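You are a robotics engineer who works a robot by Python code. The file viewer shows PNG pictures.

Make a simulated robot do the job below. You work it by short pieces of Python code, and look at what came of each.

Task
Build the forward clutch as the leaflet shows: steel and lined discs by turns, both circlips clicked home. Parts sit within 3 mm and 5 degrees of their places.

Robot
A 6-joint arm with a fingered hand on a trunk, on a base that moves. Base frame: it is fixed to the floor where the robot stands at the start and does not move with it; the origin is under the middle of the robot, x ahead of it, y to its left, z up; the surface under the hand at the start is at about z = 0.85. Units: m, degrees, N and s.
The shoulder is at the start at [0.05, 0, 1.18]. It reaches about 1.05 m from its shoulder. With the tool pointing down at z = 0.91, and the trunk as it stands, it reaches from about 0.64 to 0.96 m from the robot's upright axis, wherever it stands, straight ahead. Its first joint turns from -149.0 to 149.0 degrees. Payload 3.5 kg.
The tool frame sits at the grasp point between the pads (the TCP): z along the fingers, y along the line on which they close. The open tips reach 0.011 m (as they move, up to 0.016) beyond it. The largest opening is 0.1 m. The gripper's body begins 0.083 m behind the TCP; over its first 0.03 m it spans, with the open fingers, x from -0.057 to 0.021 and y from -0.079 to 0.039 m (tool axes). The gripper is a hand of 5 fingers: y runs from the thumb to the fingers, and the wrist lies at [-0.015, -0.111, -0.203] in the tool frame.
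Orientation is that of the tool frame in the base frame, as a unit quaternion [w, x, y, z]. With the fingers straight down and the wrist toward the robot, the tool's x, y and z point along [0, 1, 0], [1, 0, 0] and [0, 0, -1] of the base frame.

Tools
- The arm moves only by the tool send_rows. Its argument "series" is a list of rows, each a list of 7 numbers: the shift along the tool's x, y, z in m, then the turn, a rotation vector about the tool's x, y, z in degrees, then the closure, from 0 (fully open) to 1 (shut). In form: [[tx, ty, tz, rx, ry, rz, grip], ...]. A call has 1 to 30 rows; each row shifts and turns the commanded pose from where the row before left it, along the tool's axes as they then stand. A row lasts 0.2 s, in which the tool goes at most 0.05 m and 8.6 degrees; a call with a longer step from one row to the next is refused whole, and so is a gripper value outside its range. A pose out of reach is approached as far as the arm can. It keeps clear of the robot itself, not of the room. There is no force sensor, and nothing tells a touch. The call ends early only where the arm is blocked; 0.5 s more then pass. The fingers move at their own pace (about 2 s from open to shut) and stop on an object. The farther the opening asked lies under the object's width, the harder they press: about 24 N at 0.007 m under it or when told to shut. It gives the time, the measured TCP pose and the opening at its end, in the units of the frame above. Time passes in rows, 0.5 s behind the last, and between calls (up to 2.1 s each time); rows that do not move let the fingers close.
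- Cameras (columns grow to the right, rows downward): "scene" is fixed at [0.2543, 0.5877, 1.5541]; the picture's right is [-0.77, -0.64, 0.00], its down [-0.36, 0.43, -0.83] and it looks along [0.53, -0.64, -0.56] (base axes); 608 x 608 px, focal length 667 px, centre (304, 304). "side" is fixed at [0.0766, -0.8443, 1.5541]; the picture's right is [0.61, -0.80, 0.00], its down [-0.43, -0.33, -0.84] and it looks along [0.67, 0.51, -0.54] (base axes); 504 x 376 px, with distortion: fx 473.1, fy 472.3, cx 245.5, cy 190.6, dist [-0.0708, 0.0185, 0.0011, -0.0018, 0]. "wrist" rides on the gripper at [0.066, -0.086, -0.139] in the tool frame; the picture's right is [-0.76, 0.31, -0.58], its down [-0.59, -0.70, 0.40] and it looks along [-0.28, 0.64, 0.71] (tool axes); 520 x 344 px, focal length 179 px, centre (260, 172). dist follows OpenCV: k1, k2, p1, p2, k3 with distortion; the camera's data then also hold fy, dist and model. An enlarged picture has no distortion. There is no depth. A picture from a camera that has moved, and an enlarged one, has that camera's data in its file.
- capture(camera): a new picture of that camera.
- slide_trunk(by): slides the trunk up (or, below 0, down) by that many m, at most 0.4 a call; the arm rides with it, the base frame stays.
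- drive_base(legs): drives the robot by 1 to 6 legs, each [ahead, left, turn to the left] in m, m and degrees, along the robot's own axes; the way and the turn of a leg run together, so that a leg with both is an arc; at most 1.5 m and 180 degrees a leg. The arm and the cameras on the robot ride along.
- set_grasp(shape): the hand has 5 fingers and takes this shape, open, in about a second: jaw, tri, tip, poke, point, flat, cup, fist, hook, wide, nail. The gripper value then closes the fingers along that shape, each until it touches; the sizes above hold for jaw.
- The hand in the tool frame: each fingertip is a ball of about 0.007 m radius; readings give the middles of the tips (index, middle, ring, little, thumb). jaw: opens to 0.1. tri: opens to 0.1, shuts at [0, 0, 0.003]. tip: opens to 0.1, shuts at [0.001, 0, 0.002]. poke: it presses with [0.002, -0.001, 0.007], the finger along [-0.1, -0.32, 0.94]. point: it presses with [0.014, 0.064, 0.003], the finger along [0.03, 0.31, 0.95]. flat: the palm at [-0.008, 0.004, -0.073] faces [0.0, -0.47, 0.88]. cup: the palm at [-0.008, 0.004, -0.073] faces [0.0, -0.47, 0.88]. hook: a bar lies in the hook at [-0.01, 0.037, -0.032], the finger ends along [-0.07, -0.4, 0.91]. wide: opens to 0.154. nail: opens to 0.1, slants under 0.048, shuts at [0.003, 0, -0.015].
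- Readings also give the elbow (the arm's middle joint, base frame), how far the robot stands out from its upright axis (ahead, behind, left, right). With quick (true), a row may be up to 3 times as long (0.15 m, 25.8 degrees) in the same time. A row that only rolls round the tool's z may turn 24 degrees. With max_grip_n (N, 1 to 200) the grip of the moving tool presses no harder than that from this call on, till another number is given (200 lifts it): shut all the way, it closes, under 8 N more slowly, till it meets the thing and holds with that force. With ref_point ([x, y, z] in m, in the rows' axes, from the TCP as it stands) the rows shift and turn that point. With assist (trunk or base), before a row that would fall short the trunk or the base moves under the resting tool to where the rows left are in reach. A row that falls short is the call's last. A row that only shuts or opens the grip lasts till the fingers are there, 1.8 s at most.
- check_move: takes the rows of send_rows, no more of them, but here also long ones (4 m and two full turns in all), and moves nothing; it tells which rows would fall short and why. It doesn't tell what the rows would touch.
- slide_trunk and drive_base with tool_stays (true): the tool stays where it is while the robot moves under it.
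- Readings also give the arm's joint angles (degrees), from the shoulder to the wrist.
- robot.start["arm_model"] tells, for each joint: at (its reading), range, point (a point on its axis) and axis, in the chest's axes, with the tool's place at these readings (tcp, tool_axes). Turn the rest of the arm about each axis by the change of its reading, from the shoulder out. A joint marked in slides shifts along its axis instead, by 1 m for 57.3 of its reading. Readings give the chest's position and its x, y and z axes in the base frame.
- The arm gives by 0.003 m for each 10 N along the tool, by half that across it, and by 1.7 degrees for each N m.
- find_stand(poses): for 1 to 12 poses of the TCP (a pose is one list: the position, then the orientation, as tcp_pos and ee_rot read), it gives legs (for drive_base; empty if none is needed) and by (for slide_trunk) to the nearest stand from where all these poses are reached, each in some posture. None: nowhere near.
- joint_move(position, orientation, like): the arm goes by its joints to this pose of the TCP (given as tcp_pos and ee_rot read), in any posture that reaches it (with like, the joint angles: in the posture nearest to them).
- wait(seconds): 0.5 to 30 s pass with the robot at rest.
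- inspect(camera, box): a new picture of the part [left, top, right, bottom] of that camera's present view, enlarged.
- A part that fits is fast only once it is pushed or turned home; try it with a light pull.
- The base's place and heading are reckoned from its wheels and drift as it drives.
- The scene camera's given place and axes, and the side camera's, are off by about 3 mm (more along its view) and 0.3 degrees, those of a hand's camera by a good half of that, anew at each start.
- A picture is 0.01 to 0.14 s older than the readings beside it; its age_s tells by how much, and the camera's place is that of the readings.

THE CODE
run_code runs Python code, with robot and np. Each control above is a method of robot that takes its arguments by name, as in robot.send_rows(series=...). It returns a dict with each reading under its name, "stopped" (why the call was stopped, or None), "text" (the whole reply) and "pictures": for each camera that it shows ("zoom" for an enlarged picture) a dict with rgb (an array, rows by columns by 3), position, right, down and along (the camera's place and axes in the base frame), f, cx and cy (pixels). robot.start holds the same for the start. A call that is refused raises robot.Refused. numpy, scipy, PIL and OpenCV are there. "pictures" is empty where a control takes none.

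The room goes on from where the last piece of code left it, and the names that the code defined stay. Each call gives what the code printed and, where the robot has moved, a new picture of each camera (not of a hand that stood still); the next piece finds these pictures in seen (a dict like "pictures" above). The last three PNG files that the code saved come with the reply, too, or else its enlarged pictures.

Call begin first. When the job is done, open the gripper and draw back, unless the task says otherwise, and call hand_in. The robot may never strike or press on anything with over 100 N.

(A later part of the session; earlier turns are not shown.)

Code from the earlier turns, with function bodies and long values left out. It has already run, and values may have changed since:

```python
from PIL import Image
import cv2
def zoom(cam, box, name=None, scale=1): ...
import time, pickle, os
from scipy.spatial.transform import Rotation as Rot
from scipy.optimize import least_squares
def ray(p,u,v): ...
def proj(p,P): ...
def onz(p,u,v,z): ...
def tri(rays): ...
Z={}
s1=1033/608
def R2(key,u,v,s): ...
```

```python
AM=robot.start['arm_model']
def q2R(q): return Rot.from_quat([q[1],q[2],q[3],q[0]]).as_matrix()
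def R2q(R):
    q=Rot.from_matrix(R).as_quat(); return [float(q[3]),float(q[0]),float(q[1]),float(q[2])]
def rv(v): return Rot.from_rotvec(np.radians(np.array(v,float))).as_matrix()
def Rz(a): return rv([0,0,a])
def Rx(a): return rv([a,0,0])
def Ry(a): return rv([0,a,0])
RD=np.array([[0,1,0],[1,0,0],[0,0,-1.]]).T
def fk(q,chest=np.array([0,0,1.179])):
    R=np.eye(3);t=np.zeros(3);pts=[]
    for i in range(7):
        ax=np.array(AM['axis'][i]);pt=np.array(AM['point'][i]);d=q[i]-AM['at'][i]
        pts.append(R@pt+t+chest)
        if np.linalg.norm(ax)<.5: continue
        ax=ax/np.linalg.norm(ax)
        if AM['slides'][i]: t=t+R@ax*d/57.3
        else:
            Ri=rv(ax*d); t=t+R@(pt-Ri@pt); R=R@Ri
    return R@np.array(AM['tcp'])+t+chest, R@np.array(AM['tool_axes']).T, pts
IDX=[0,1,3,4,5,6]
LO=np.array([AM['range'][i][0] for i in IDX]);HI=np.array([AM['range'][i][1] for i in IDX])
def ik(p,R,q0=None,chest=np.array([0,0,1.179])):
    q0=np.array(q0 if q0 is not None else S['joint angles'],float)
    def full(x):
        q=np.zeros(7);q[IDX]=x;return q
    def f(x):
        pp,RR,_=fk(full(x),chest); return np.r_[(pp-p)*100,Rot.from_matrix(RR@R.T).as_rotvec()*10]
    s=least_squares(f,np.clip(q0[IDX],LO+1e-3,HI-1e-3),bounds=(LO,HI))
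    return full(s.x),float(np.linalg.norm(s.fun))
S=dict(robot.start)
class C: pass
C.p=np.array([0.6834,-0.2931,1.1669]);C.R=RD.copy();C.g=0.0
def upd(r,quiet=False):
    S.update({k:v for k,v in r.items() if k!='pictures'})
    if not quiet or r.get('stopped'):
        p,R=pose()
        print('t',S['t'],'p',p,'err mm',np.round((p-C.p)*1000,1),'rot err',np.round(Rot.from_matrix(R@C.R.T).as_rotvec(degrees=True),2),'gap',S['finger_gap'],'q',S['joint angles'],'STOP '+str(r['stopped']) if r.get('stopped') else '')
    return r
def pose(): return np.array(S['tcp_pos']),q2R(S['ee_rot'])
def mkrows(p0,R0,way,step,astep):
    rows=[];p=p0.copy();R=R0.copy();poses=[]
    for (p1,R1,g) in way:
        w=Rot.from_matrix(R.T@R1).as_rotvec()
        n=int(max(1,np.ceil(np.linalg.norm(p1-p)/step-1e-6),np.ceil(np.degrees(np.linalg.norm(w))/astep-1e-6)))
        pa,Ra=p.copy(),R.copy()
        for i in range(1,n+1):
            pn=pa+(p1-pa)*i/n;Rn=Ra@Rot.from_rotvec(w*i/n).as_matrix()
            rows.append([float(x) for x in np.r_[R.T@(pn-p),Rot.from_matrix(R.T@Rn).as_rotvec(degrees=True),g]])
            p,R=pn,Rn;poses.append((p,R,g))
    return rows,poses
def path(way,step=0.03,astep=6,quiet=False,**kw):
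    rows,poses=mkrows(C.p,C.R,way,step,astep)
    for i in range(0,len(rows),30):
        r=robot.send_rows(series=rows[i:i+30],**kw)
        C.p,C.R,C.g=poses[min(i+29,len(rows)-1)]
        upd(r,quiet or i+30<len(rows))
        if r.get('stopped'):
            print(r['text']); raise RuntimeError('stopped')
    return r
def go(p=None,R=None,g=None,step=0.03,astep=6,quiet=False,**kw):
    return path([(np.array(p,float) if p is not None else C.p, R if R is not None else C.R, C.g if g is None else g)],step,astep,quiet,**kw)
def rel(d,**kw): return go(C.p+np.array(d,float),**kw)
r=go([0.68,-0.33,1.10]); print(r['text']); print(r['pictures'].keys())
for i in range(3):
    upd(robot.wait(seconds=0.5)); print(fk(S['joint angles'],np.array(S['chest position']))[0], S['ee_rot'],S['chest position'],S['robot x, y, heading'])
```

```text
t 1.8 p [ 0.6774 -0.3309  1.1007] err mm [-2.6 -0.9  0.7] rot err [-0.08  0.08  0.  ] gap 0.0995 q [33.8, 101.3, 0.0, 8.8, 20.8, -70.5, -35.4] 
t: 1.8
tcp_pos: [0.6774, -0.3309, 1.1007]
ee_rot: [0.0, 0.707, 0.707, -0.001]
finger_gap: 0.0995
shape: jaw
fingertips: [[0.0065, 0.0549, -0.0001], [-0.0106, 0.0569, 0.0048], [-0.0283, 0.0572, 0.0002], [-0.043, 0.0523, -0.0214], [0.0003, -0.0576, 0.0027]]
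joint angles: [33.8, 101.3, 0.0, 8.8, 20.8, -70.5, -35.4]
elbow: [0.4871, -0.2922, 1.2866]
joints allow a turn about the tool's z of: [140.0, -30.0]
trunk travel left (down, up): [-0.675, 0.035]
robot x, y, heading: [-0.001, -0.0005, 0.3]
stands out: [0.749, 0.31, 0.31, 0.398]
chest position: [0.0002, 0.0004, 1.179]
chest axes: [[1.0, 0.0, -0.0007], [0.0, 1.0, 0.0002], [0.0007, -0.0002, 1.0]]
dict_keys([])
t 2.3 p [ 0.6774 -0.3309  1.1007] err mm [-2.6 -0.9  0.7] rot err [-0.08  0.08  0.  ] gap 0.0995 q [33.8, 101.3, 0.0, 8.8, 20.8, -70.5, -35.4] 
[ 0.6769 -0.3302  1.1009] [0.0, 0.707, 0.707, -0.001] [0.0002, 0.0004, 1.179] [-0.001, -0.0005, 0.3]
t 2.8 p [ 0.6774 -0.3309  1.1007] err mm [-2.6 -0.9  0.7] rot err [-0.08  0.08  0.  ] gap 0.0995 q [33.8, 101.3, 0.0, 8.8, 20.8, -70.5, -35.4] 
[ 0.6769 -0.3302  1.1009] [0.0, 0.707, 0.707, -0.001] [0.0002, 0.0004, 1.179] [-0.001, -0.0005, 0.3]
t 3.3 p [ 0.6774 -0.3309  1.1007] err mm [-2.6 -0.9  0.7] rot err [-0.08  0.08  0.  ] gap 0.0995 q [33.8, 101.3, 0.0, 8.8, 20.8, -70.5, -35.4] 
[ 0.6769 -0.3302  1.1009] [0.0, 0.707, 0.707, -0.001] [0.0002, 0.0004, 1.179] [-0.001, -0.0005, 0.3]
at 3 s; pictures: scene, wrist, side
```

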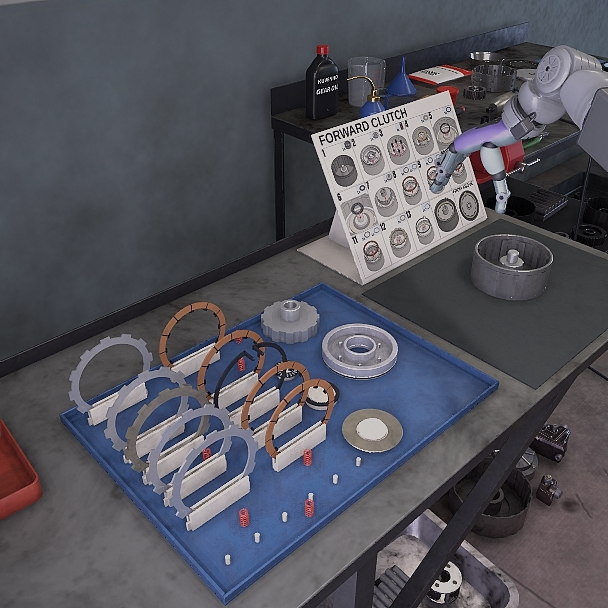

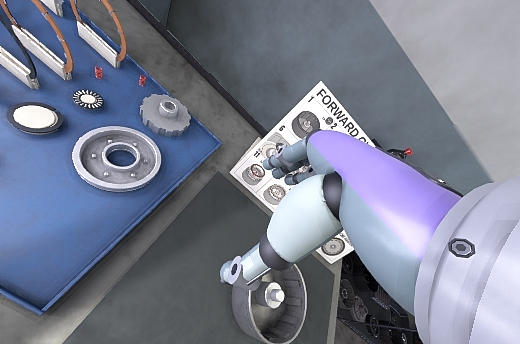

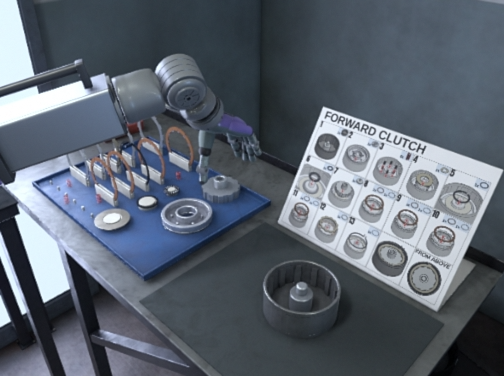

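```python
LOG=[]
def upd(r,quiet=False):
    S.update({k:v for k,v in r.items() if k!='pictures'})
    p,R=pose()
    e=Rot.from_matrix(R@C.R.T).as_rotvec(degrees=True)
    LOG.append((S['t'],C.p.copy(),C.R.copy(),p,R,list(S['joint angles']),list(S['chest position'])))
    if not quiet or r.get('stopped'):
        print('t',S['t'],'p',p,'err mm',np.round((p-C.p)*1000,1),'rot err',np.round(e,2),'gap',S['finger_gap'],'q',S['joint angles'],'STOP '+str(r['stopped']) if r.get('stopped') else '')
    return r
CAM={k:{a:b for a,b in p.items() if a!='rgb'} for k,p in robot.start['pictures'].items()}
def campx(cam,P):
    if cam=='wrist':
        p=robot.capture(camera='wrist')['pictures']['wrist']
    else: p=CAM[cam]
    uv=proj(p,P)[0]
    if 'dist' in p:
        x=(uv[0]-p['cx'])/p['f'];y=(uv[1]-p['cy'])/p['fy'];k1,k2,p1,p2,k3=p['dist'];r2=x*x+y*y
        k=1+k1*r2+k2*r2*r2
        uv=np.array([p['cx']+p['f']*(x*k+2*p1*x*y+p2*(r2+2*x*x)),p['cy']+p['fy']*(y*k+p1*(r2+2*y*y)+2*p2*x*y)])
    return uv,p
SZ={'scene':(608,608),'side':(504,376),'wrist':(520,344)}
def look(cam,P,size=None,mag=None):
    P=np.array(P,float)
    uv,p=campx(cam,P);W,H=SZ[cam]
    if mag is None:
        h=size*p['f']/((P-p['position'])@p['along']); mag=min(6,H/h)
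    mag=max(mag,1)
    w,h=W/mag,H/mag
    l=np.clip(uv[0]-w/2,0,W-w);t=np.clip(uv[1]-h/2,0,H-h)
    z=robot.inspect(camera=cam,box=[int(l),int(t),int(l+w+.5),int(t+h+.5)])['pictures']['zoom']
    z['cam']=cam; z['cmd']=(C.p.copy(),C.R.copy()); z['meas']=pose()
    return z
def montage(ims,name,h=None,cols=None):
    ims=[i['rgb'] if isinstance(i,dict) else i for i in ims]
    h=h or max(i.shape[0] for i in ims)
    ims=[cv2.resize(i,(int(round(i.shape[1]*h/i.shape[0])),h),interpolation=cv2.INTER_CUBIC) for i in ims]
    cols=cols or len(ims)
    rows=[np.hstack(ims[i:i+cols]) for i in range(0,len(ims),cols)]
    W=max(r.shape[1] for r in rows)
    Image.fromarray(np.vstack([np.pad(r,((0,0),(0,W-r.shape[1]),(0,0))) for r in rows])).save(name)
def grip(g,**kw):
    r=robot.send_rows(series=[[0,0,0,0,0,0,float(g)]],**kw);C.g=g
    upd(r,True); print('grip',g,'gap',S['finger_gap'],'tips',S['fingertips']); return r
def shape(s):
    r=robot.set_grasp(shape=s);C.g=0;upd(r,True);print(s,'gap',S['finger_gap'],'tips',S['fingertips']);return r
ims=[]
for s in ['tip','tri','nail']:
    shape(s)
    for g in [0.5,0.9]:
        grip(g)
    P=C.p+[0,0,0.05]
    ims+= [look('scene',P,0.2),look('side',P,0.2)]
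montage(ims,'a.png',450,2)
```

```text
tip gap 0.0997 tips [[0.0017, 0.0552, -0.0001], [-0.0084, -0.0079, -0.0257], [-0.0239, -0.0149, -0.0362], [-0.035, -0.0124, -0.04], [0.0003, -0.0576, 0.0027]]
grip 0.5 gap 0.0481 tips [[0.0, 0.0294, 0.0037], [-0.0078, -0.0109, -0.0317], [-0.0244, -0.0165, -0.0406], [-0.0334, -0.0165, -0.0484], [-0.0008, -0.0327, 0.0027]]
grip 0.9 gap 0.01 tips [[0.0009, 0.0115, 0.0026], [-0.0084, -0.0119, -0.0323], [-0.0244, -0.0165, -0.0406], [-0.0334, -0.0165, -0.0484], [-0.0004, -0.0133, 0.0027]]
tri gap 0.0968 tips [[0.0075, 0.0547, 0.0001], [-0.0087, 0.05, 0.0041], [-0.0244, -0.0165, -0.0406], [-0.0334, -0.0165, -0.0484], [-0.0001, -0.0554, 0.0043]]
grip 0.5 gap 0.0516 tips [[0.0081, 0.0331, 0.0039], [-0.009, 0.0317, 0.0039], [-0.0244, -0.0165, -0.0406], [-0.0334, -0.0165, -0.0484], [0.0004, -0.0315, 0.0032]]
grip 0.9 gap 0.0111 tips [[0.0088, 0.0123, 0.0026], [-0.009, 0.0117, 0.0035], [-0.0244, -0.0165, -0.0406], [-0.0327, -0.0159, -0.0497], [0.0006, -0.0131, 0.0027]]
nail gap 0.0999 tips [[0.001, 0.0553, -0.0003], [-0.009, -0.0117, -0.0308], [-0.024, -0.0157, -0.0411], [-0.0329, -0.0159, -0.0492], [0.0, -0.0557, 0.0039]]
grip 0.5 gap 0.0496 tips [[0.0013, 0.0288, -0.0124], [-0.0091, -0.0112, -0.0329], [-0.0231, -0.0177, -0.0415], [-0.0329, -0.016, -0.0506], [0.0006, -0.0286, -0.0116]]
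grip 0.9 gap 0.0102 tips [[0.0042, 0.0128, -0.0156], [-0.0092, -0.0116, -0.0319], [-0.0233, -0.0168, -0.0413], [-0.0337, -0.016, -0.0492], [0.0028, -0.0136, -0.0151]]
at 18 s; pictures: scene, wrist, side, a.png
```

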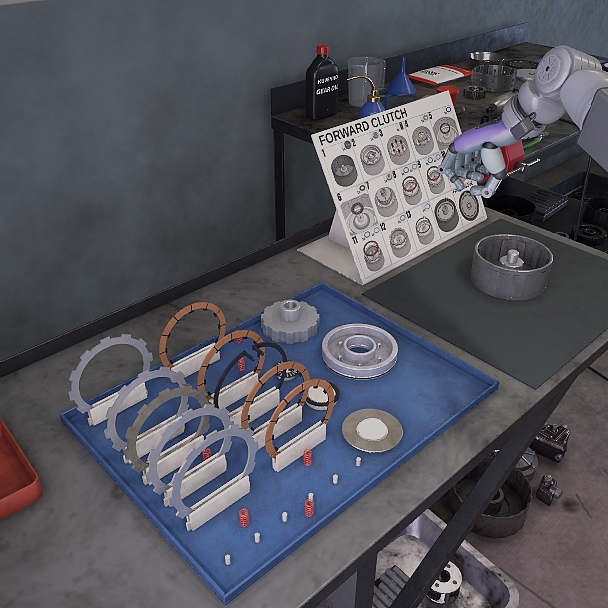

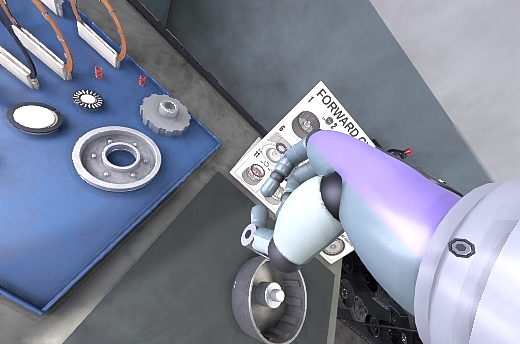

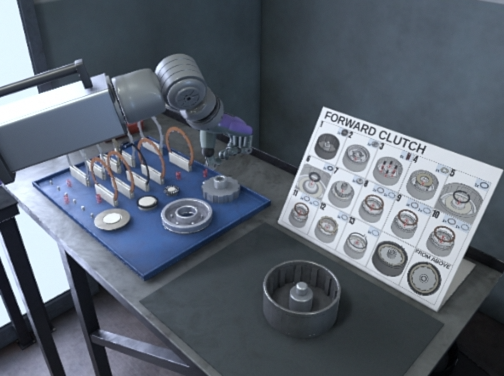

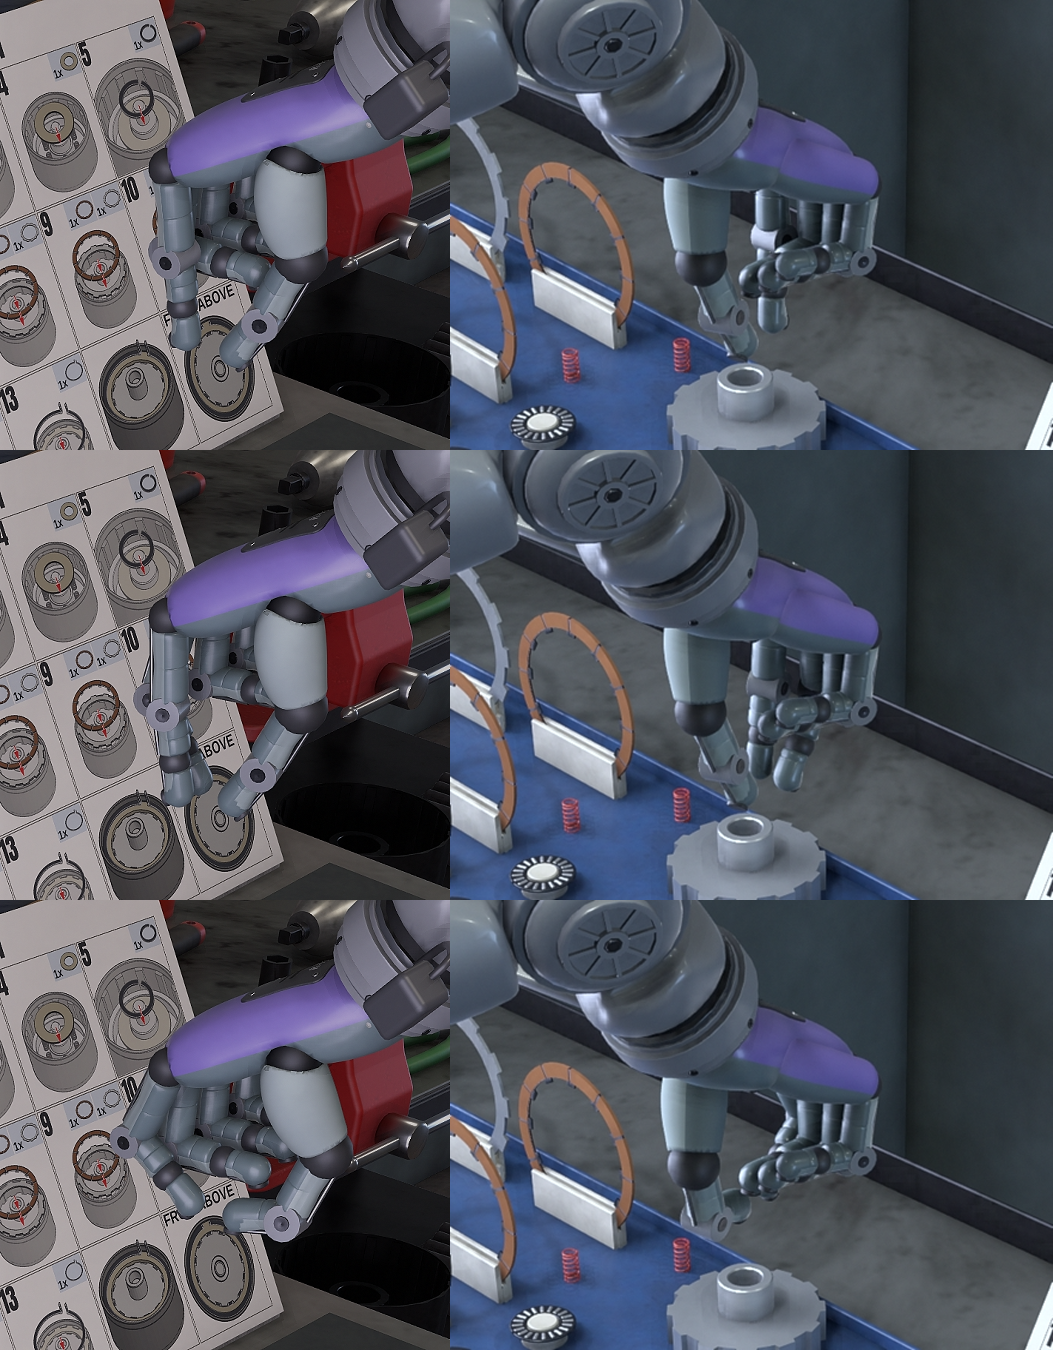

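```python
def rayd(cam,u,v):
    p=CAM[cam]
    if 'dist' in p:
        K=np.array([[p['f'],0,p['cx']],[0,p['fy'],p['cy']],[0,0,1]])
        u,v=cv2.undistortPoints(np.array([[[u,v]]],float),K,np.array(p['dist']),P=K)[0,0]
    return ray(p,u,v)
for n,a,b in [('TL',(312,134),(323,107)),('BL',(362,284),(278,222)),('TR',(448,92),(503,168)),('BR',(487,219),(437,311)),('mat',(362,293),(264,222)),('mat2',(535,389),(139,302)),('tray',(498,383),(145,275)),('tray2',(322,282),(271,201)),('tray3',(226,597),(33,182))]:
    print(n,tri([rayd('scene',*a),rayd('side',*b)]))
shape('tip');grip(0.9)
go([0.72,-0.56,1.03])
z=look('wrist',[0.661,-0.533,0.90],0.17);montage([z],'a.png',800)
print({k:v for k,v in z.items() if k!='rgb'})
WC=[z]
```

```text
TL (array([ 1.0194, -0.3568,  1.1136]), [0.0006352033602495963, 0.0006352033602500443])
BL (array([ 0.8746, -0.3366,  0.8495]), [0.0016373915373970897, 0.0016373915373970214])
TR (array([ 0.9676, -0.7727,  1.1119]), [0.006032162174589581, 0.006032162174589687])
BR (array([ 0.8191, -0.7553,  0.8479]), [0.0037059331420430577, 0.0037059331420430416])
mat (array([ 0.8543, -0.3089,  0.8499]), [0.0007891945853055614, 0.0007891945853053682])
mat2 (array([ 0.4837, -0.2623,  0.8464]), [0.0008284812925133264, 0.000828481292513382])
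tray (array([ 0.5336, -0.2252,  0.8592]), [0.0038811987713778954, 0.0038811987713781096])
tray2 (array([ 0.9284, -0.2781,  0.8602]), [0.00098172048258126, 0.000981720482581147])
tray3 (array([0.6016, 0.3088, 0.8592]), [0.0018383466734124664, 0.001838346673412782])
tip gap 0.0967 tips [[0.0011, 0.0544, -0.0001], [-0.0092, -0.0116, -0.0319], [-0.0234, -0.0157, -0.0402], [-0.0337, -0.016, -0.0492], [0.0025, -0.0546, 0.003]]
grip 0.9 gap 0.0112 tips [[0.0008, 0.0119, 0.0035], [-0.0092, -0.0116, -0.0319], [-0.0225, -0.0172, -0.041], [-0.0337, -0.016, -0.0492], [0.0003, -0.0145, 0.0028]]
t 23.7 p [ 0.7178 -0.5623  1.0291] err mm [-2.2 -2.3 -0.9] rot err [0.08 0.08 0.  ] gap 0.0105 q [46.0, 93.8, 0.0, 18.5, 27.7, -68.8, -50.4] 
{'position': array([ 0.6332, -0.4962,  1.1692]), 'right': array([ 0.3079, -0.7576,  0.5755]), 'down': array([-0.7032, -0.5886, -0.3987]), 'along': array([ 0.6409, -0.2819, -0.714 ]), 'f': 443.9, 'cx': 500.1, 'cy': -47.0, 'age_s': 0.044, 'cam': 'wrist', 'cmd': (array([ 0.72, -0.56,  1.03]), array([[ 0.,  1.,  0.],
       [ 1.,  0.,  0.],
       [ 0.,  0., -1.]])), 'meas': (array([ 0.7178, -0.5623,  1.0291]), array([[ 0.    ,  1.    , -0.0014],
       [ 1.    ,  0.    ,  0.0014],
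       [ 0.0014, -0.0014, -1.    ]]))}
at 24 s; pictures: scene, wrist, side, a.png
```

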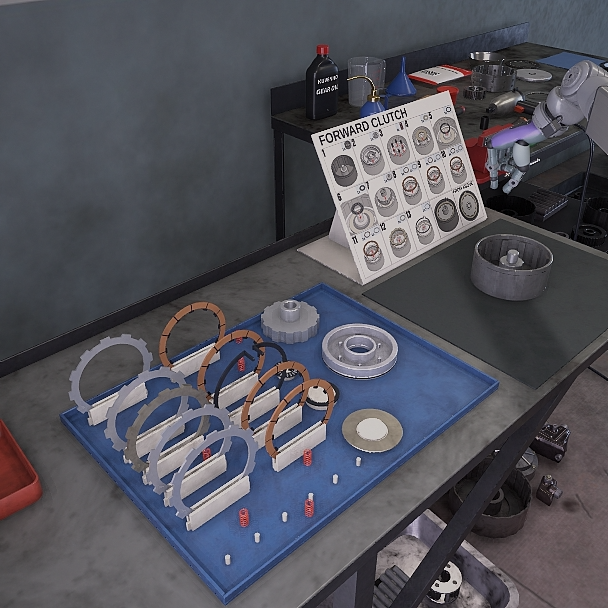

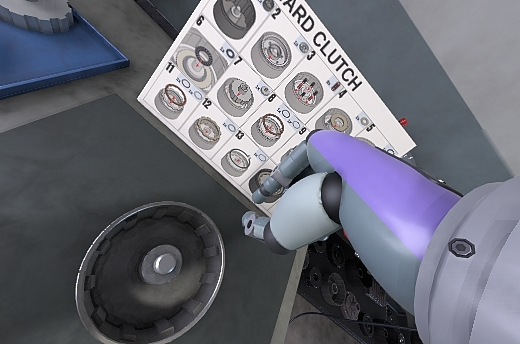

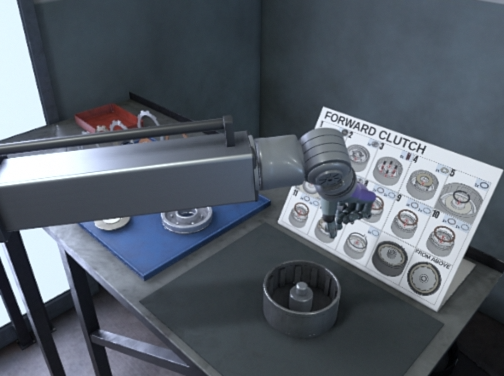

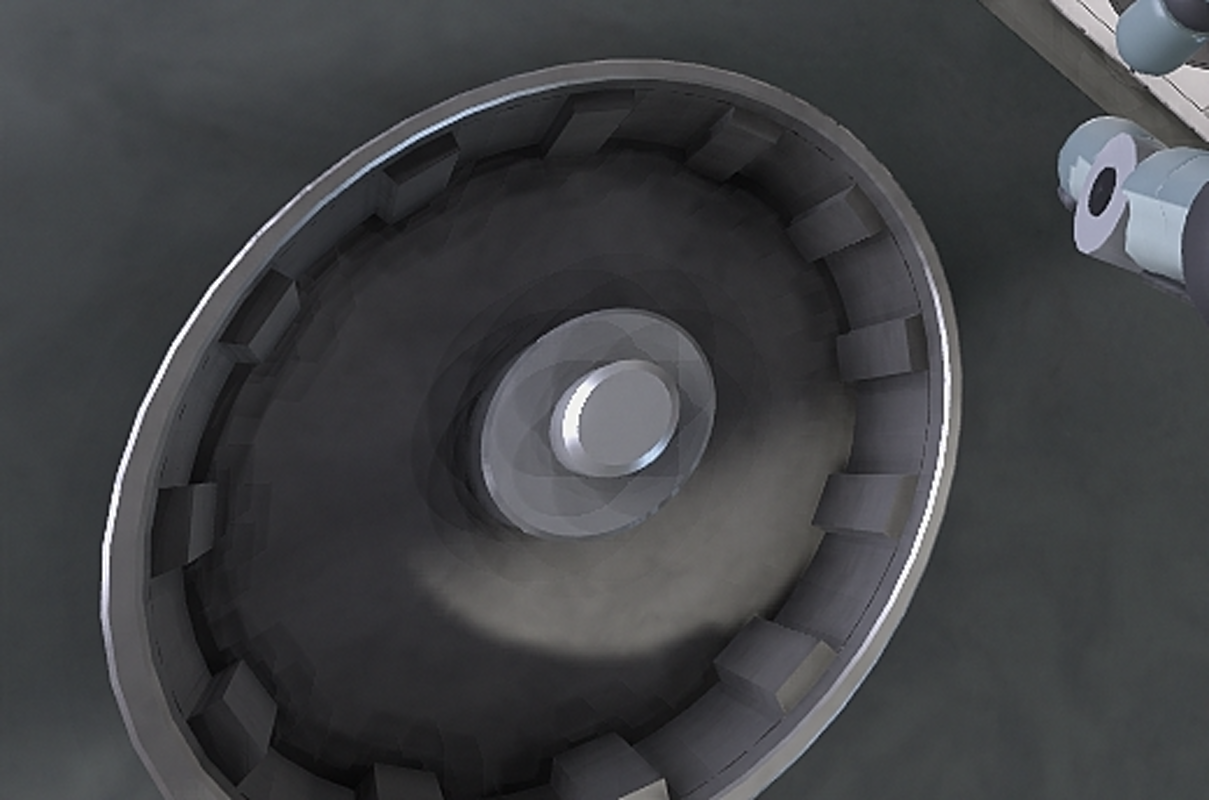

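```python
def mosaic(cam,n,box=None):
    W,H=SZ[cam]; tiles=[]
    w,h=W/n,H/n
    l0,t0,r0,b0=box or (0,0,W,H)
    nx=int(np.ceil((r0-l0-w)/(w*0.93)-1e-6))+1;ny=int(np.ceil((b0-t0-h)/(h*0.93)-1e-6))+1
    for t in np.linspace(t0,max(t0,b0-h),max(ny,1)):
        for l in np.linspace(l0,max(l0,r0-w),max(nx,1)):
            tiles.append(robot.inspect(camera=cam,box=[int(l),int(t),int(l+w),int(t+h)])['pictures']['zoom'])
    f=tiles[0]['f']
    x0=min(-z['cx']*f/z['f'] for z in tiles);x1=max((W-z['cx'])*f/z['f'] for z in tiles)
    y0=min(-z['cy']*f/z['f'] for z in tiles);y1=max((H-z['cy'])*f/z['f'] for z in tiles)
    Wn,Hn=int(x1-x0),int(y1-y0);acc=np.zeros((Hn,Wn,3),np.float32);ws=np.zeros((Hn,Wn),np.float32)
    wy=np.minimum(np.arange(H)+.5,H-np.arange(H)-.5);wx=np.minimum(np.arange(W)+.5,W-np.arange(W)-.5)
    wt=(np.clip(np.minimum.outer(wy,wx)-1.5,0.001,20)).astype(np.float32)
    for z in tiles:
        s=f/z['f'];M=np.array([[s,0,s*(0.5-z['cx'])-x0-0.5],[0,s,s*(0.5-z['cy'])-y0-0.5]])
        w_=cv2.warpAffine(wt,M,(Wn,Hn));acc+=cv2.warpAffine(z['rgb'],M,(Wn,Hn),flags=cv2.INTER_CUBIC,borderMode=cv2.BORDER_REPLICATE)*w_[...,None];ws+=w_
    out={k:v for k,v in tiles[0].items() if k!='rgb'}
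    out.update(rgb=(acc/np.maximum(ws,1e-6)[...,None]).clip(0,255).astype(np.uint8),f=f,cx=-x0,cy=-y0,cam=cam,cmd=(C.p.copy(),C.R.copy()),meas=pose())
    return out
t0=time.time()
WC=[mosaic('wrist',3)]
print(time.time()-t0,WC[0]['rgb'].shape)
def chk(p,R):
    q,e=ik(np.array(p),R,chest=np.array([0,0,S['chest position'][2]]));return np.round(q,1),round(e,3)
POS=[([0.66,-0.50,1.06],Rz(-40)@RD),([0.66,-0.42,1.06],Rz(-90)@RD),([0.74,-0.36,1.04],Rz(-30)@RD),([0.78,-0.22,1.03],RD),([0.70,-0.10,1.07],RD),([0.85,-0.10,1.09],Rz(20)@RD),([0.74,0.08,1.09],Rz(20)@RD),([0.70,0.12,1.10],Rz(-40)@RD)]
for p,R in POS: print(p,chk(p,R))
```

```text
15.06145453453064 (1033, 1562, 3)
[0.66, -0.5, 1.06] (array([ 40.5,  96.8,   0. ,  11.6,   0.3, -59.9,  -0.5]), 0.0)
[0.66, -0.42, 1.06] (array([ 27.4,  96.9,   0. ,  11.2, -32.9, -79.7,  63.6]), 0.0)
[0.74, -0.36, 1.04] (array([ 28.4,  95.3,   0. ,  10.9,  -1.1, -58.3,   1.9]), 0.0)
[0.78, -0.22, 1.03] (array([ 20.8,  94.4,   0. ,  10.6,  14.2, -60.1, -24.1]), 0.0)
[0.7, -0.1, 1.07] (array([ 12. ,  99.4,   0. ,   4.5,   8.1, -63.3, -13.3]), 0.0)
[0.85, -0.1, 1.09] (array([ 12.2,  98.8,   0. ,  14.1,  20.3, -67.7, -34.7]), 0.0)
[0.74, 0.08, 1.09] (array([ -2.7, 100.7,   0. ,   7. ,  11.4, -65.4, -18.8]), 0.0)
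[0.7, 0.12, 1.1] (array([-17.9, 101.7,   0. ,   6.7, -31. , -81.4,  57.1]), 0.0)
at 24 s; pictures: 065_zoom.png, 066_zoom.png, 067_zoom.png
```

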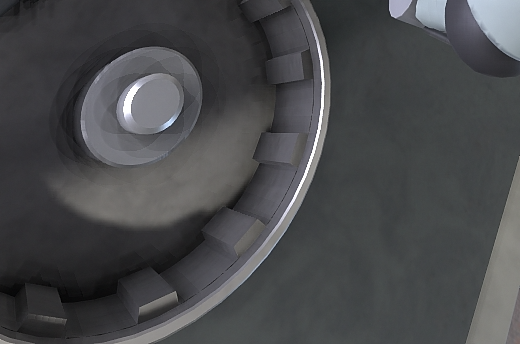

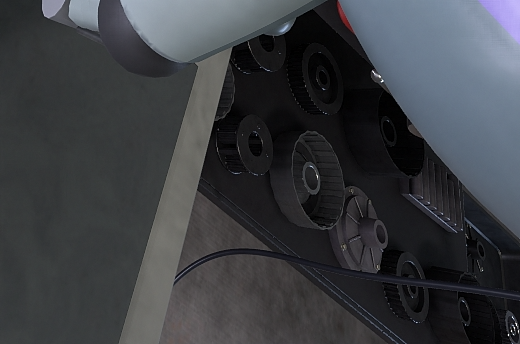

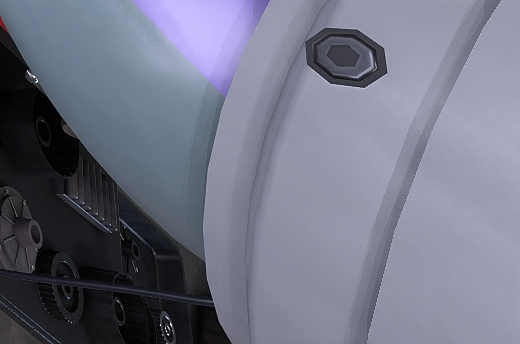

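```python
for p,R in POS:
    go(p,R)
    WC.append(mosaic('wrist',3,box=(0,0,335,344)))
montage([w['rgb'][:,:1000] for w in WC],'a.png',400,3)
```

```text
t 25.6 p [ 0.6591 -0.502   1.0601] err mm [-0.9 -2.   0.1] rot err [-0.05  0.1  -0.2 ] gap 0.0105 q [40.6, 97.1, 0.0, 11.5, 0.3, -60.0, -0.6] 
t 27.8 p [ 0.6584 -0.4204  1.0601] err mm [-1.6 -0.4  0.1] rot err [-0.23  0.11 -0.23] gap 0.0105 q [27.4, 97.1, 0.0, 11.1, -33.1, -79.9, 63.7] 
t 30.2 p [ 0.7401 -0.361   1.0413] err mm [ 0.1 -1.   1.3] rot err [0. 0. 0.] gap 0.0105 q [28.5, 95.6, 0.0, 10.8, -1.1, -58.6, 1.6] 
t 32.0 p [ 0.7783 -0.2214  1.0303] err mm [-1.7 -1.4  0.3] rot err [ 0.16  0.32 -0.16] gap 0.0105 q [21.0, 94.7, 0.0, 10.5, 14.3, -60.5, -24.1] 
t 33.6 p [ 0.6987 -0.1003  1.0708] err mm [-1.3 -0.3  0.8] rot err [-0.08 -0.08  0.  ] gap 0.0105 q [12.2, 99.8, 0.0, 4.4, 8.1, -63.5, -13.4] 
t 35.2 p [ 0.8492 -0.1001  1.0907] err mm [-0.8 -0.1  0.7] rot err [-0.16 -0.03 -0.21] gap 0.0105 q [12.3, 99.1, 0.0, 14.0, 20.1, -67.8, -34.6] 
t 37.9 p [0.7393 0.0794 1.0888] err mm [-0.7 -0.6 -1.2] rot err [-0.19  0.13 -0.21] gap 0.0105 q [-2.6, 100.9, 0.0, 6.9, 11.2, -65.7, -18.7] 
t 40.4 p [0.699  0.1189 1.1005] err mm [-1.  -1.1  0.5] rot err [-0.06 -0.15  0.05] gap 0.0105 q [-17.8, 102.0, 0.0, 6.5, -31.1, -81.3, 56.8]
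at 40 s; pictures: scene, wrist, side, a.png
```

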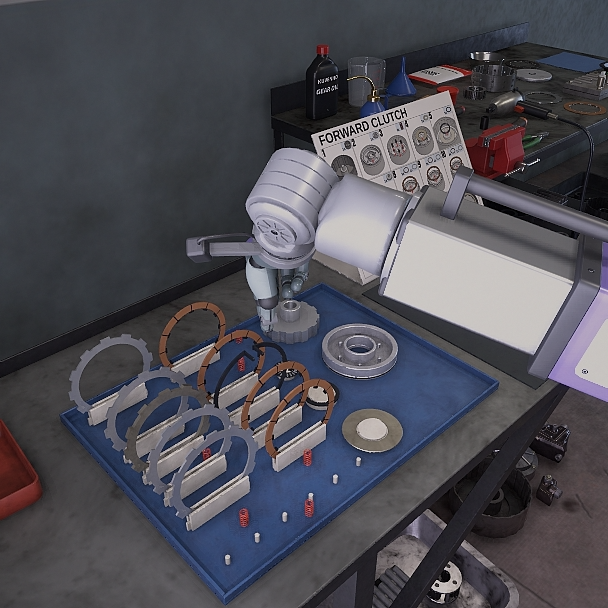

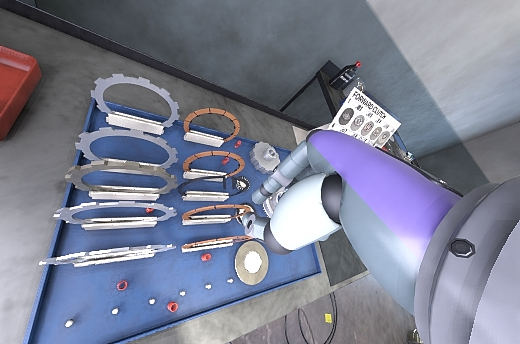

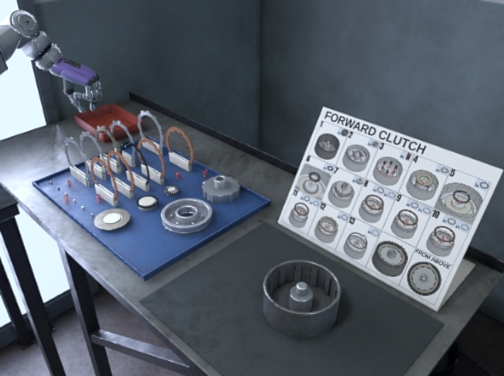

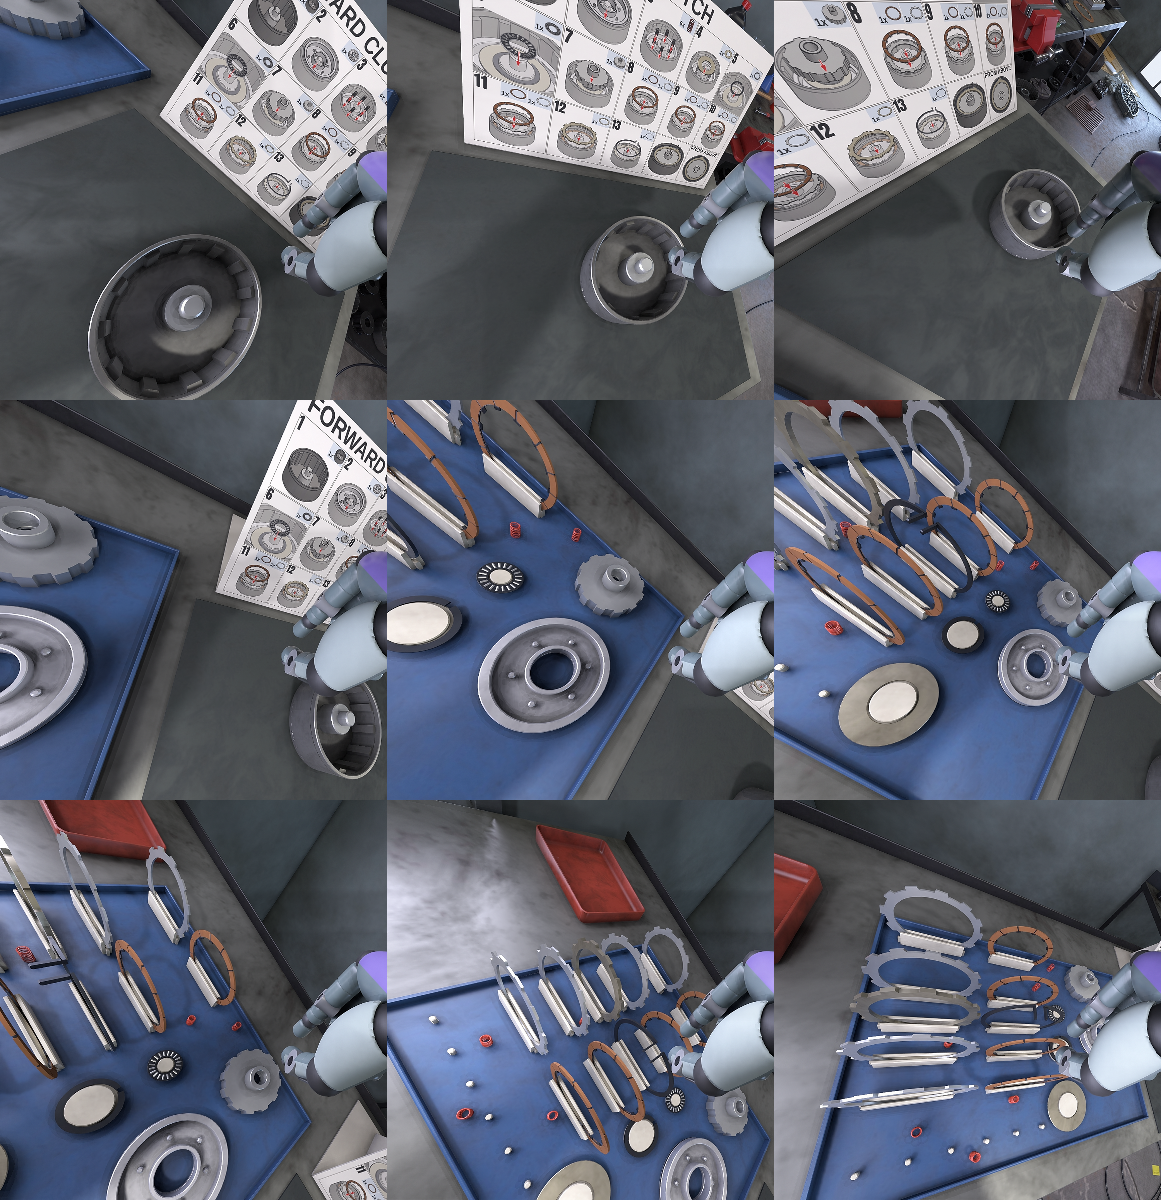

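```python
MS=mosaic('side',4,box=(15,95,504,376))
go([0.64,-0.52,1.12],RD)
MC=mosaic('scene',4,box=(50,90,608,608))
pickle.dump((WC,MS,MC),open('cal.pkl','wb'))
def rect(p,c,ex,ey,size,res=0.0004,gray=False):
    sx,sy=(size,size) if np.isscalar(size) else size
    nx,ny=int(round(sx/res)),int(round(sy/res))
    a=(np.arange(nx)-(nx-1)/2)*res;b=(np.arange(ny)-(ny-1)/2)*res
    P=np.array(c)[None,None]+a[None,:,None]*np.array(ex)+b[:,None,None]*np.array(ey)
    uv=proj(p,P.reshape(-1,3)).reshape(ny,nx,2).astype(np.float32)-0.5
    im=cv2.remap(p['rgb'],uv[...,0],uv[...,1],cv2.INTER_CUBIC)
    ok=(uv[...,0]>0)&(uv[...,1]>0)&(uv[...,0]<p['rgb'].shape[1]-1)&(uv[...,1]<p['rgb'].shape[0]-1)&((P-p['position'])@p['along']>0.02)
    return im,ok
EX=np.array([0,-1.,0]);EY=np.array([-1.,0,0])
montage([rect(p,[0.73,-0.2,0.85],EX,EY,(1.1,0.5),0.001)[0] for p in [MC,MS]],'a.png',500,1)
```

```text
t 46.0 p [ 0.6384 -0.5225  1.1194] err mm [-1.6 -2.5 -0.6] rot err [-0.08 -0.08  0.08] gap 0.0105 q [48.4, 101.3, 0.0, 14.4, 27.7, -76.3, -49.2]
at 46 s; pictures: scene, wrist, side, a.png
```

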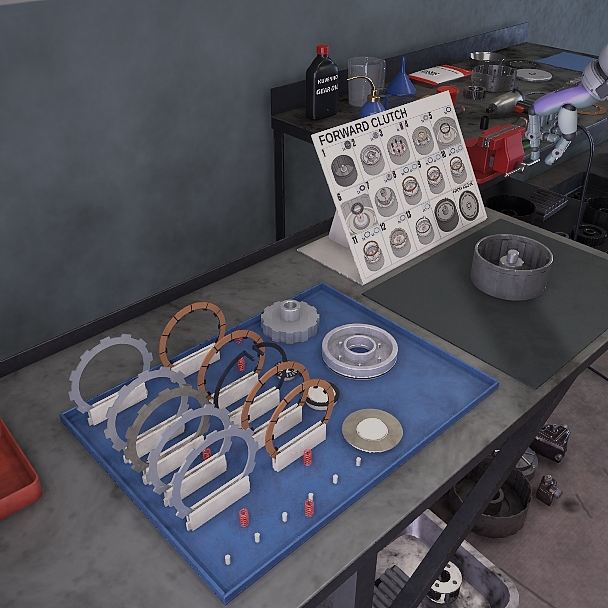

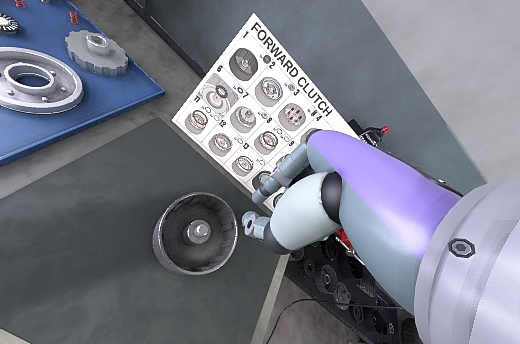

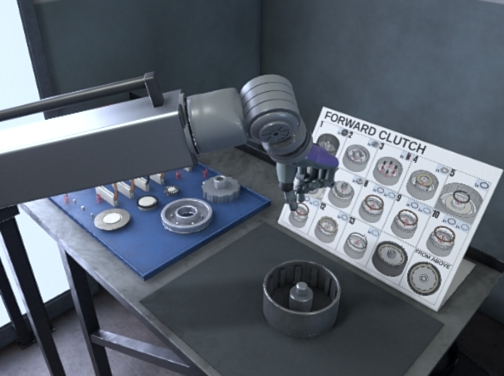

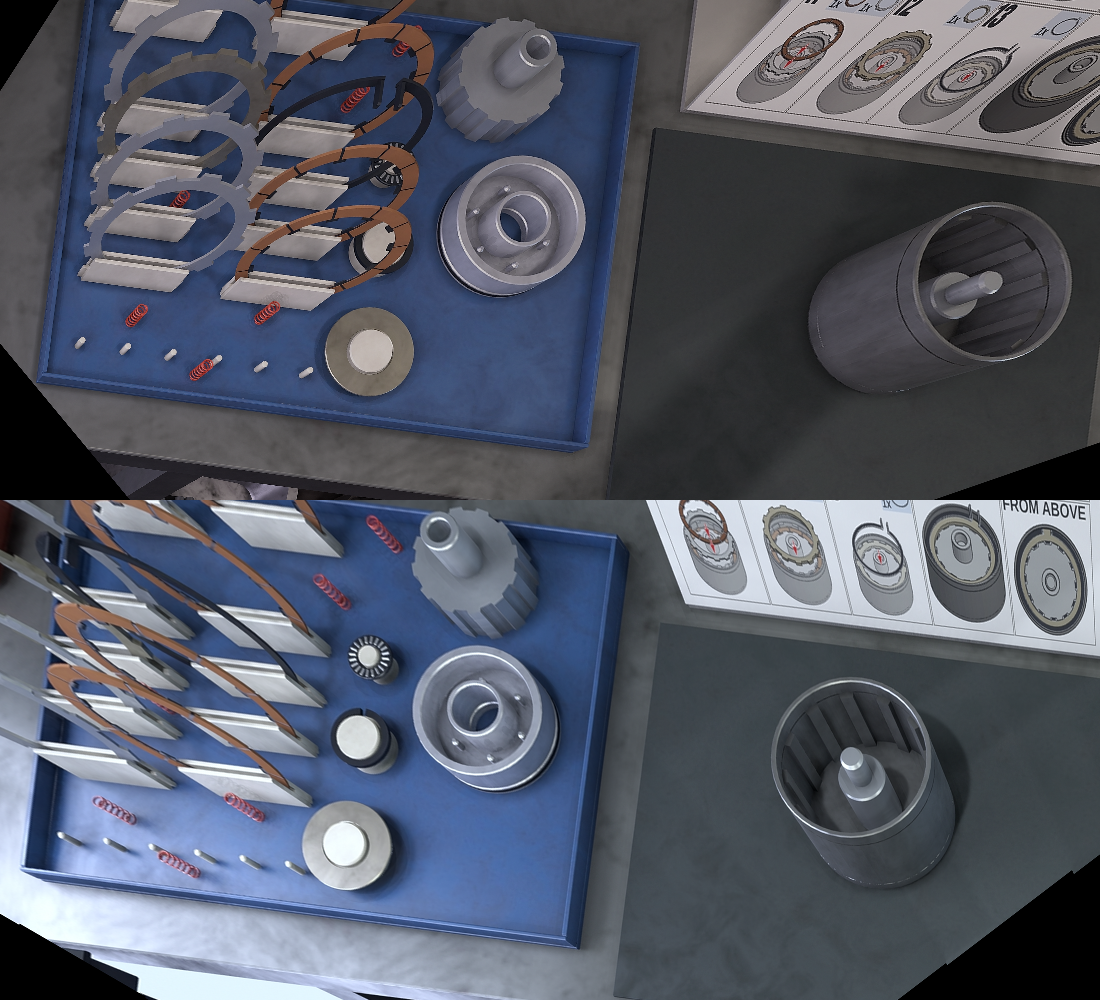

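```python
CAMW_P=np.array([0.066,-0.086,-0.139])
# nominal wrist camera in tool frame from all views
Rs=[];ps=[]
for w in WC:
    p,R=w['meas'];Rs.append(R.T@np.stack([w['right'],w['down'],w['along']],1));ps.append(R.T@(w['position']-p))
print(np.array(ps))
RW0=Rot.from_matrix(np.array(Rs)).mean().as_matrix();PW0=np.mean(ps,0)
def setcam(p,pos,Rm):
    q=dict(p);q['position']=pos;q['right'],q['down'],q['along']=Rm.T;return q
def camR(p):
    return Rot.from_matrix(np.stack([p['right'],p['down'],p['along']],1)).as_matrix()
TL=np.array([1.0194,-0.3568,1.1136]);BL=np.array([0.8746,-0.3366,0.8495]);BR=np.array([0.8191,-0.7553,0.8495])
lx=(BR-BL)/np.linalg.norm(BR-BL);ly=BL-TL;ly-=lx*(ly@lx);ly/=np.linalg.norm(ly)
PATCH=[]
for a in np.linspace(0.04,0.385,7):
    for b in np.linspace(0.035,0.265,5): PATCH.append([BL+lx*a-ly*b,lx,ly,0.045])
for c,s in [([0.8076,-0.0344,0.8625],0.038),([0.6242,-0.0106,0.8631],0.055),([0.7291,-0.0243,0.8632],0.05),([0.8901,-0.1388,0.896],0.028),([0.7465,-0.149,0.8735],0.05),([0.6608,-0.5327,0.9147],0.018),([0.8543,-0.3089,0.8499],0.04)]:
    PATCH.append([np.array(c),EX,EY,s])
# disc faces
dx=np.array([np.cos(np.radians(-7.3)),np.sin(np.radians(-7.3)),0]);dy=np.array([-dx[1],dx[0],0]);dz=np.array([0,0,1.])
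for c in [[0.9461,0.1908,0.975],[0.6993,0.2226,0.975]]: PATCH.append([np.array(c),-dy,-dz,0.04])
for x in np.arange(0.53,1.02,0.04):
    for y in np.arange(-0.7,0.42,0.04): PATCH.append([np.array([x,y,0.849]),EX,EY,0.05])
VIEWS=[MC,MS]+WC
def prep(im,sig):
    g=im.astype(np.float32).mean(2);g=np.log(g+8)
    return cv2.GaussianBlur(g,(0,0),sig)-cv2.GaussianBlur(g,(0,0),10)
def subpix(m,i,j):
    a=0.5*(m[i,j-1]-m[i,j+1])/(m[i,j-1]-2*m[i,j]+m[i,j+1]);b=0.5*(m[i-1,j]-m[i+1,j])/(m[i-1,j]-2*m[i,j]+m[i+1,j]);return j+a,i+b
def match(views,srch=0.008,thr=0.8):
    OBS=[];res=0.0004;k=int(srch/res)
    for n,(c,ex,ey,s) in enumerate(PATCH):
        ims={}
        nn=np.cross(ex,ey)
        for vi,v in enumerate(views):
            d=c-v['position'];dist=np.linalg.norm(d);cs=abs(d@nn)/dist
            if cs<0.35: continue
            im,ok=rect(v,c,ex,ey,s+2*k*res,res)
            if not ok.all(): continue
            q=v['f']*cs/dist
            if q<600: continue
            ims[vi]=(prep(im,1.5),q)
        if len(ims)<2: continue
        best=None
        for ref in sorted(ims,key=lambda i:-ims[i][1])[:4]:
            T=ims[ref][0][k:-k,k:-k]
            if T.std()<0.008: continue
            o=[(ref,proj(views[ref],c)[0],1.)]
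            for vi in ims:
                if vi==ref: continue
                m=cv2.matchTemplate(ims[vi][0],T,cv2.TM_CCOEFF_NORMED);i,j=np.unravel_index(m.argmax(),m.shape)
                if m[i,j]<thr or min(i,j)<3 or max(i,j)>2*k-3: continue
                H=np.array([[m[i,j-2]+m[i,j+2]-2*m[i,j],(m[i+2,j+2]+m[i-2,j-2]-m[i+2,j-2]-m[i-2,j+2])/4],[0,m[i-2,j]+m[i+2,j]-2*m[i,j]]]);H[1,0]=H[0,1]
                ev=np.linalg.eigvalsh(-H)
                if ev[0]<0.15*ev[1]: continue
                a,b=subpix(m,i,j);o.append((vi,proj(views[vi],c+(a-k)*res*ex+(b-k)*res*ey)[0],m[i,j]))
            if best is None or len(o)>len(best): best=o
        if best and len(best)>=2: OBS+= [(n,)+x for x in best]
    return OBS
OBS=match(VIEWS)
print(len(OBS),np.bincount([o[1] for o in OBS]))
for n in sorted(set(o[0] for o in OBS)):
    if n>=35: print(n,PATCH[n][0],[o[1] for o in OBS if o[0]==n])
montage([np.zeros((8,8,3),np.uint8)],'a.png')
```

```text
[[ 0.0663 -0.0848 -0.1399]
 [ 0.0649 -0.0853 -0.1398]
 [ 0.0667 -0.0845 -0.1402]
 [ 0.0649 -0.0849 -0.1381]
 [ 0.0658 -0.0873 -0.1391]
 [ 0.0639 -0.0856 -0.1395]
 [ 0.0647 -0.0858 -0.1397]
 [ 0.0644 -0.0873 -0.1416]
 [ 0.064  -0.0855 -0.1383]]
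294 [46 58 33 32 35 31 21 13 16  6  3]
35 [ 0.8076 -0.0344  0.8625] [8, 1, 6, 7, 9]
36 [ 0.6242 -0.0106  0.8631] [7, 1]
37 [ 0.7291 -0.0243  0.8632] [7, 1, 8, 9]
38 [ 0.8901 -0.1388  0.896 ] [7, 0, 9, 10]
40 [ 0.6608 -0.5327  0.9147] [3, 4]
41 [ 0.8543 -0.3089  0.8499] [5, 1, 2]
42 [0.9461 0.1908 0.975 ] [0, 9, 10]
48 [ 0.53  -0.54   0.849] [1, 0]
79 [ 0.57  -0.42   0.849] [4, 1]
80 [ 0.57  -0.38   0.849] [1, 4]
81 [ 0.57  -0.34   0.849] [1, 4]
108 [ 0.61  -0.38   0.849] [4, 1]
114 [ 0.61  -0.14   0.849] [0, 1, 7]
135 [ 0.65  -0.42   0.849] [2, 4, 5]
136 [ 0.65  -0.38   0.849] [5, 1, 4]
137 [ 0.65  -0.34   0.849] [5, 1, 3, 4]
141 [ 0.65  -0.18   0.849] [0, 1, 7]
143 [ 0.65  -0.1    0.849] [0, 1]
149 [0.65  0.14  0.849] [10, 0, 9]
156 [ 0.69  -0.7    0.849] [2, 4]
163 [ 0.69  -0.42   0.849] [4, 2, 5, 7]
164 [ 0.69  -0.38   0.849] [5, 1, 2, 4]
165 [ 0.69  -0.34   0.849] [5, 3, 4]
190 [ 0.73  -0.46   0.849] [4, 7]
191 [ 0.73  -0.42   0.849] [4, 5, 6]
192 [ 0.73  -0.38   0.849] [4, 2, 5]
193 [ 0.73  -0.34   0.849] [4, 2, 3]
200 [ 0.73  -0.06   0.849] [8, 6]
216 [ 0.77  -0.54   0.849] [4, 6]
217 [ 0.77  -0.5    0.849] [4, 6]
220 [ 0.77  -0.38   0.849] [4, 2, 5]
221 [ 0.77  -0.34   0.849] [4, 2]
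228 [ 0.77  -0.06   0.849] [6, 8]
229 [ 0.77  -0.02   0.849] [8, 6]
246 [ 0.81  -0.46   0.849] [2, 3, 4]
256 [ 0.81  -0.06   0.849] [8, 6]
257 [ 0.81  -0.02   0.849] [8, 6]
278 [ 0.85  -0.3    0.849] [1, 2]
280 [ 0.85  -0.22   0.849] [5, 1, 2]
283 [ 0.85  -0.1    0.849] [8, 7]
284 [ 0.85  -0.06   0.849] [8, 6]
285 [ 0.85  -0.02   0.849] [8, 6]
305 [ 0.89  -0.34   0.849] [5, 8]
308 [ 0.89  -0.22   0.849] [0, 9]
334 [ 0.93  -0.3    0.849] [0, 8]
335 [ 0.93  -0.26   0.849] [6, 5]
345 [0.93  0.14  0.849] [8, 6]
363 [ 0.97  -0.26   0.849] [5, 2, 6]
391 [ 1.01  -0.26   0.849] [5, 6]
392 [ 1.01  -0.22   0.849] [5, 1, 6]
393 [ 1.01  -0.18   0.849] [6, 1, 5, 7]
394 [ 1.01  -0.14   0.849] [5, 0, 1, 6, 7]
395 [ 1.01  -0.1    0.849] [8, 1, 6, 7]
396 [ 1.01  -0.06   0.849] [8, 1, 6, 7]
397 [ 1.01  -0.02   0.849] [8, 0, 1, 6]
at 46 s; pictures: a.png
```

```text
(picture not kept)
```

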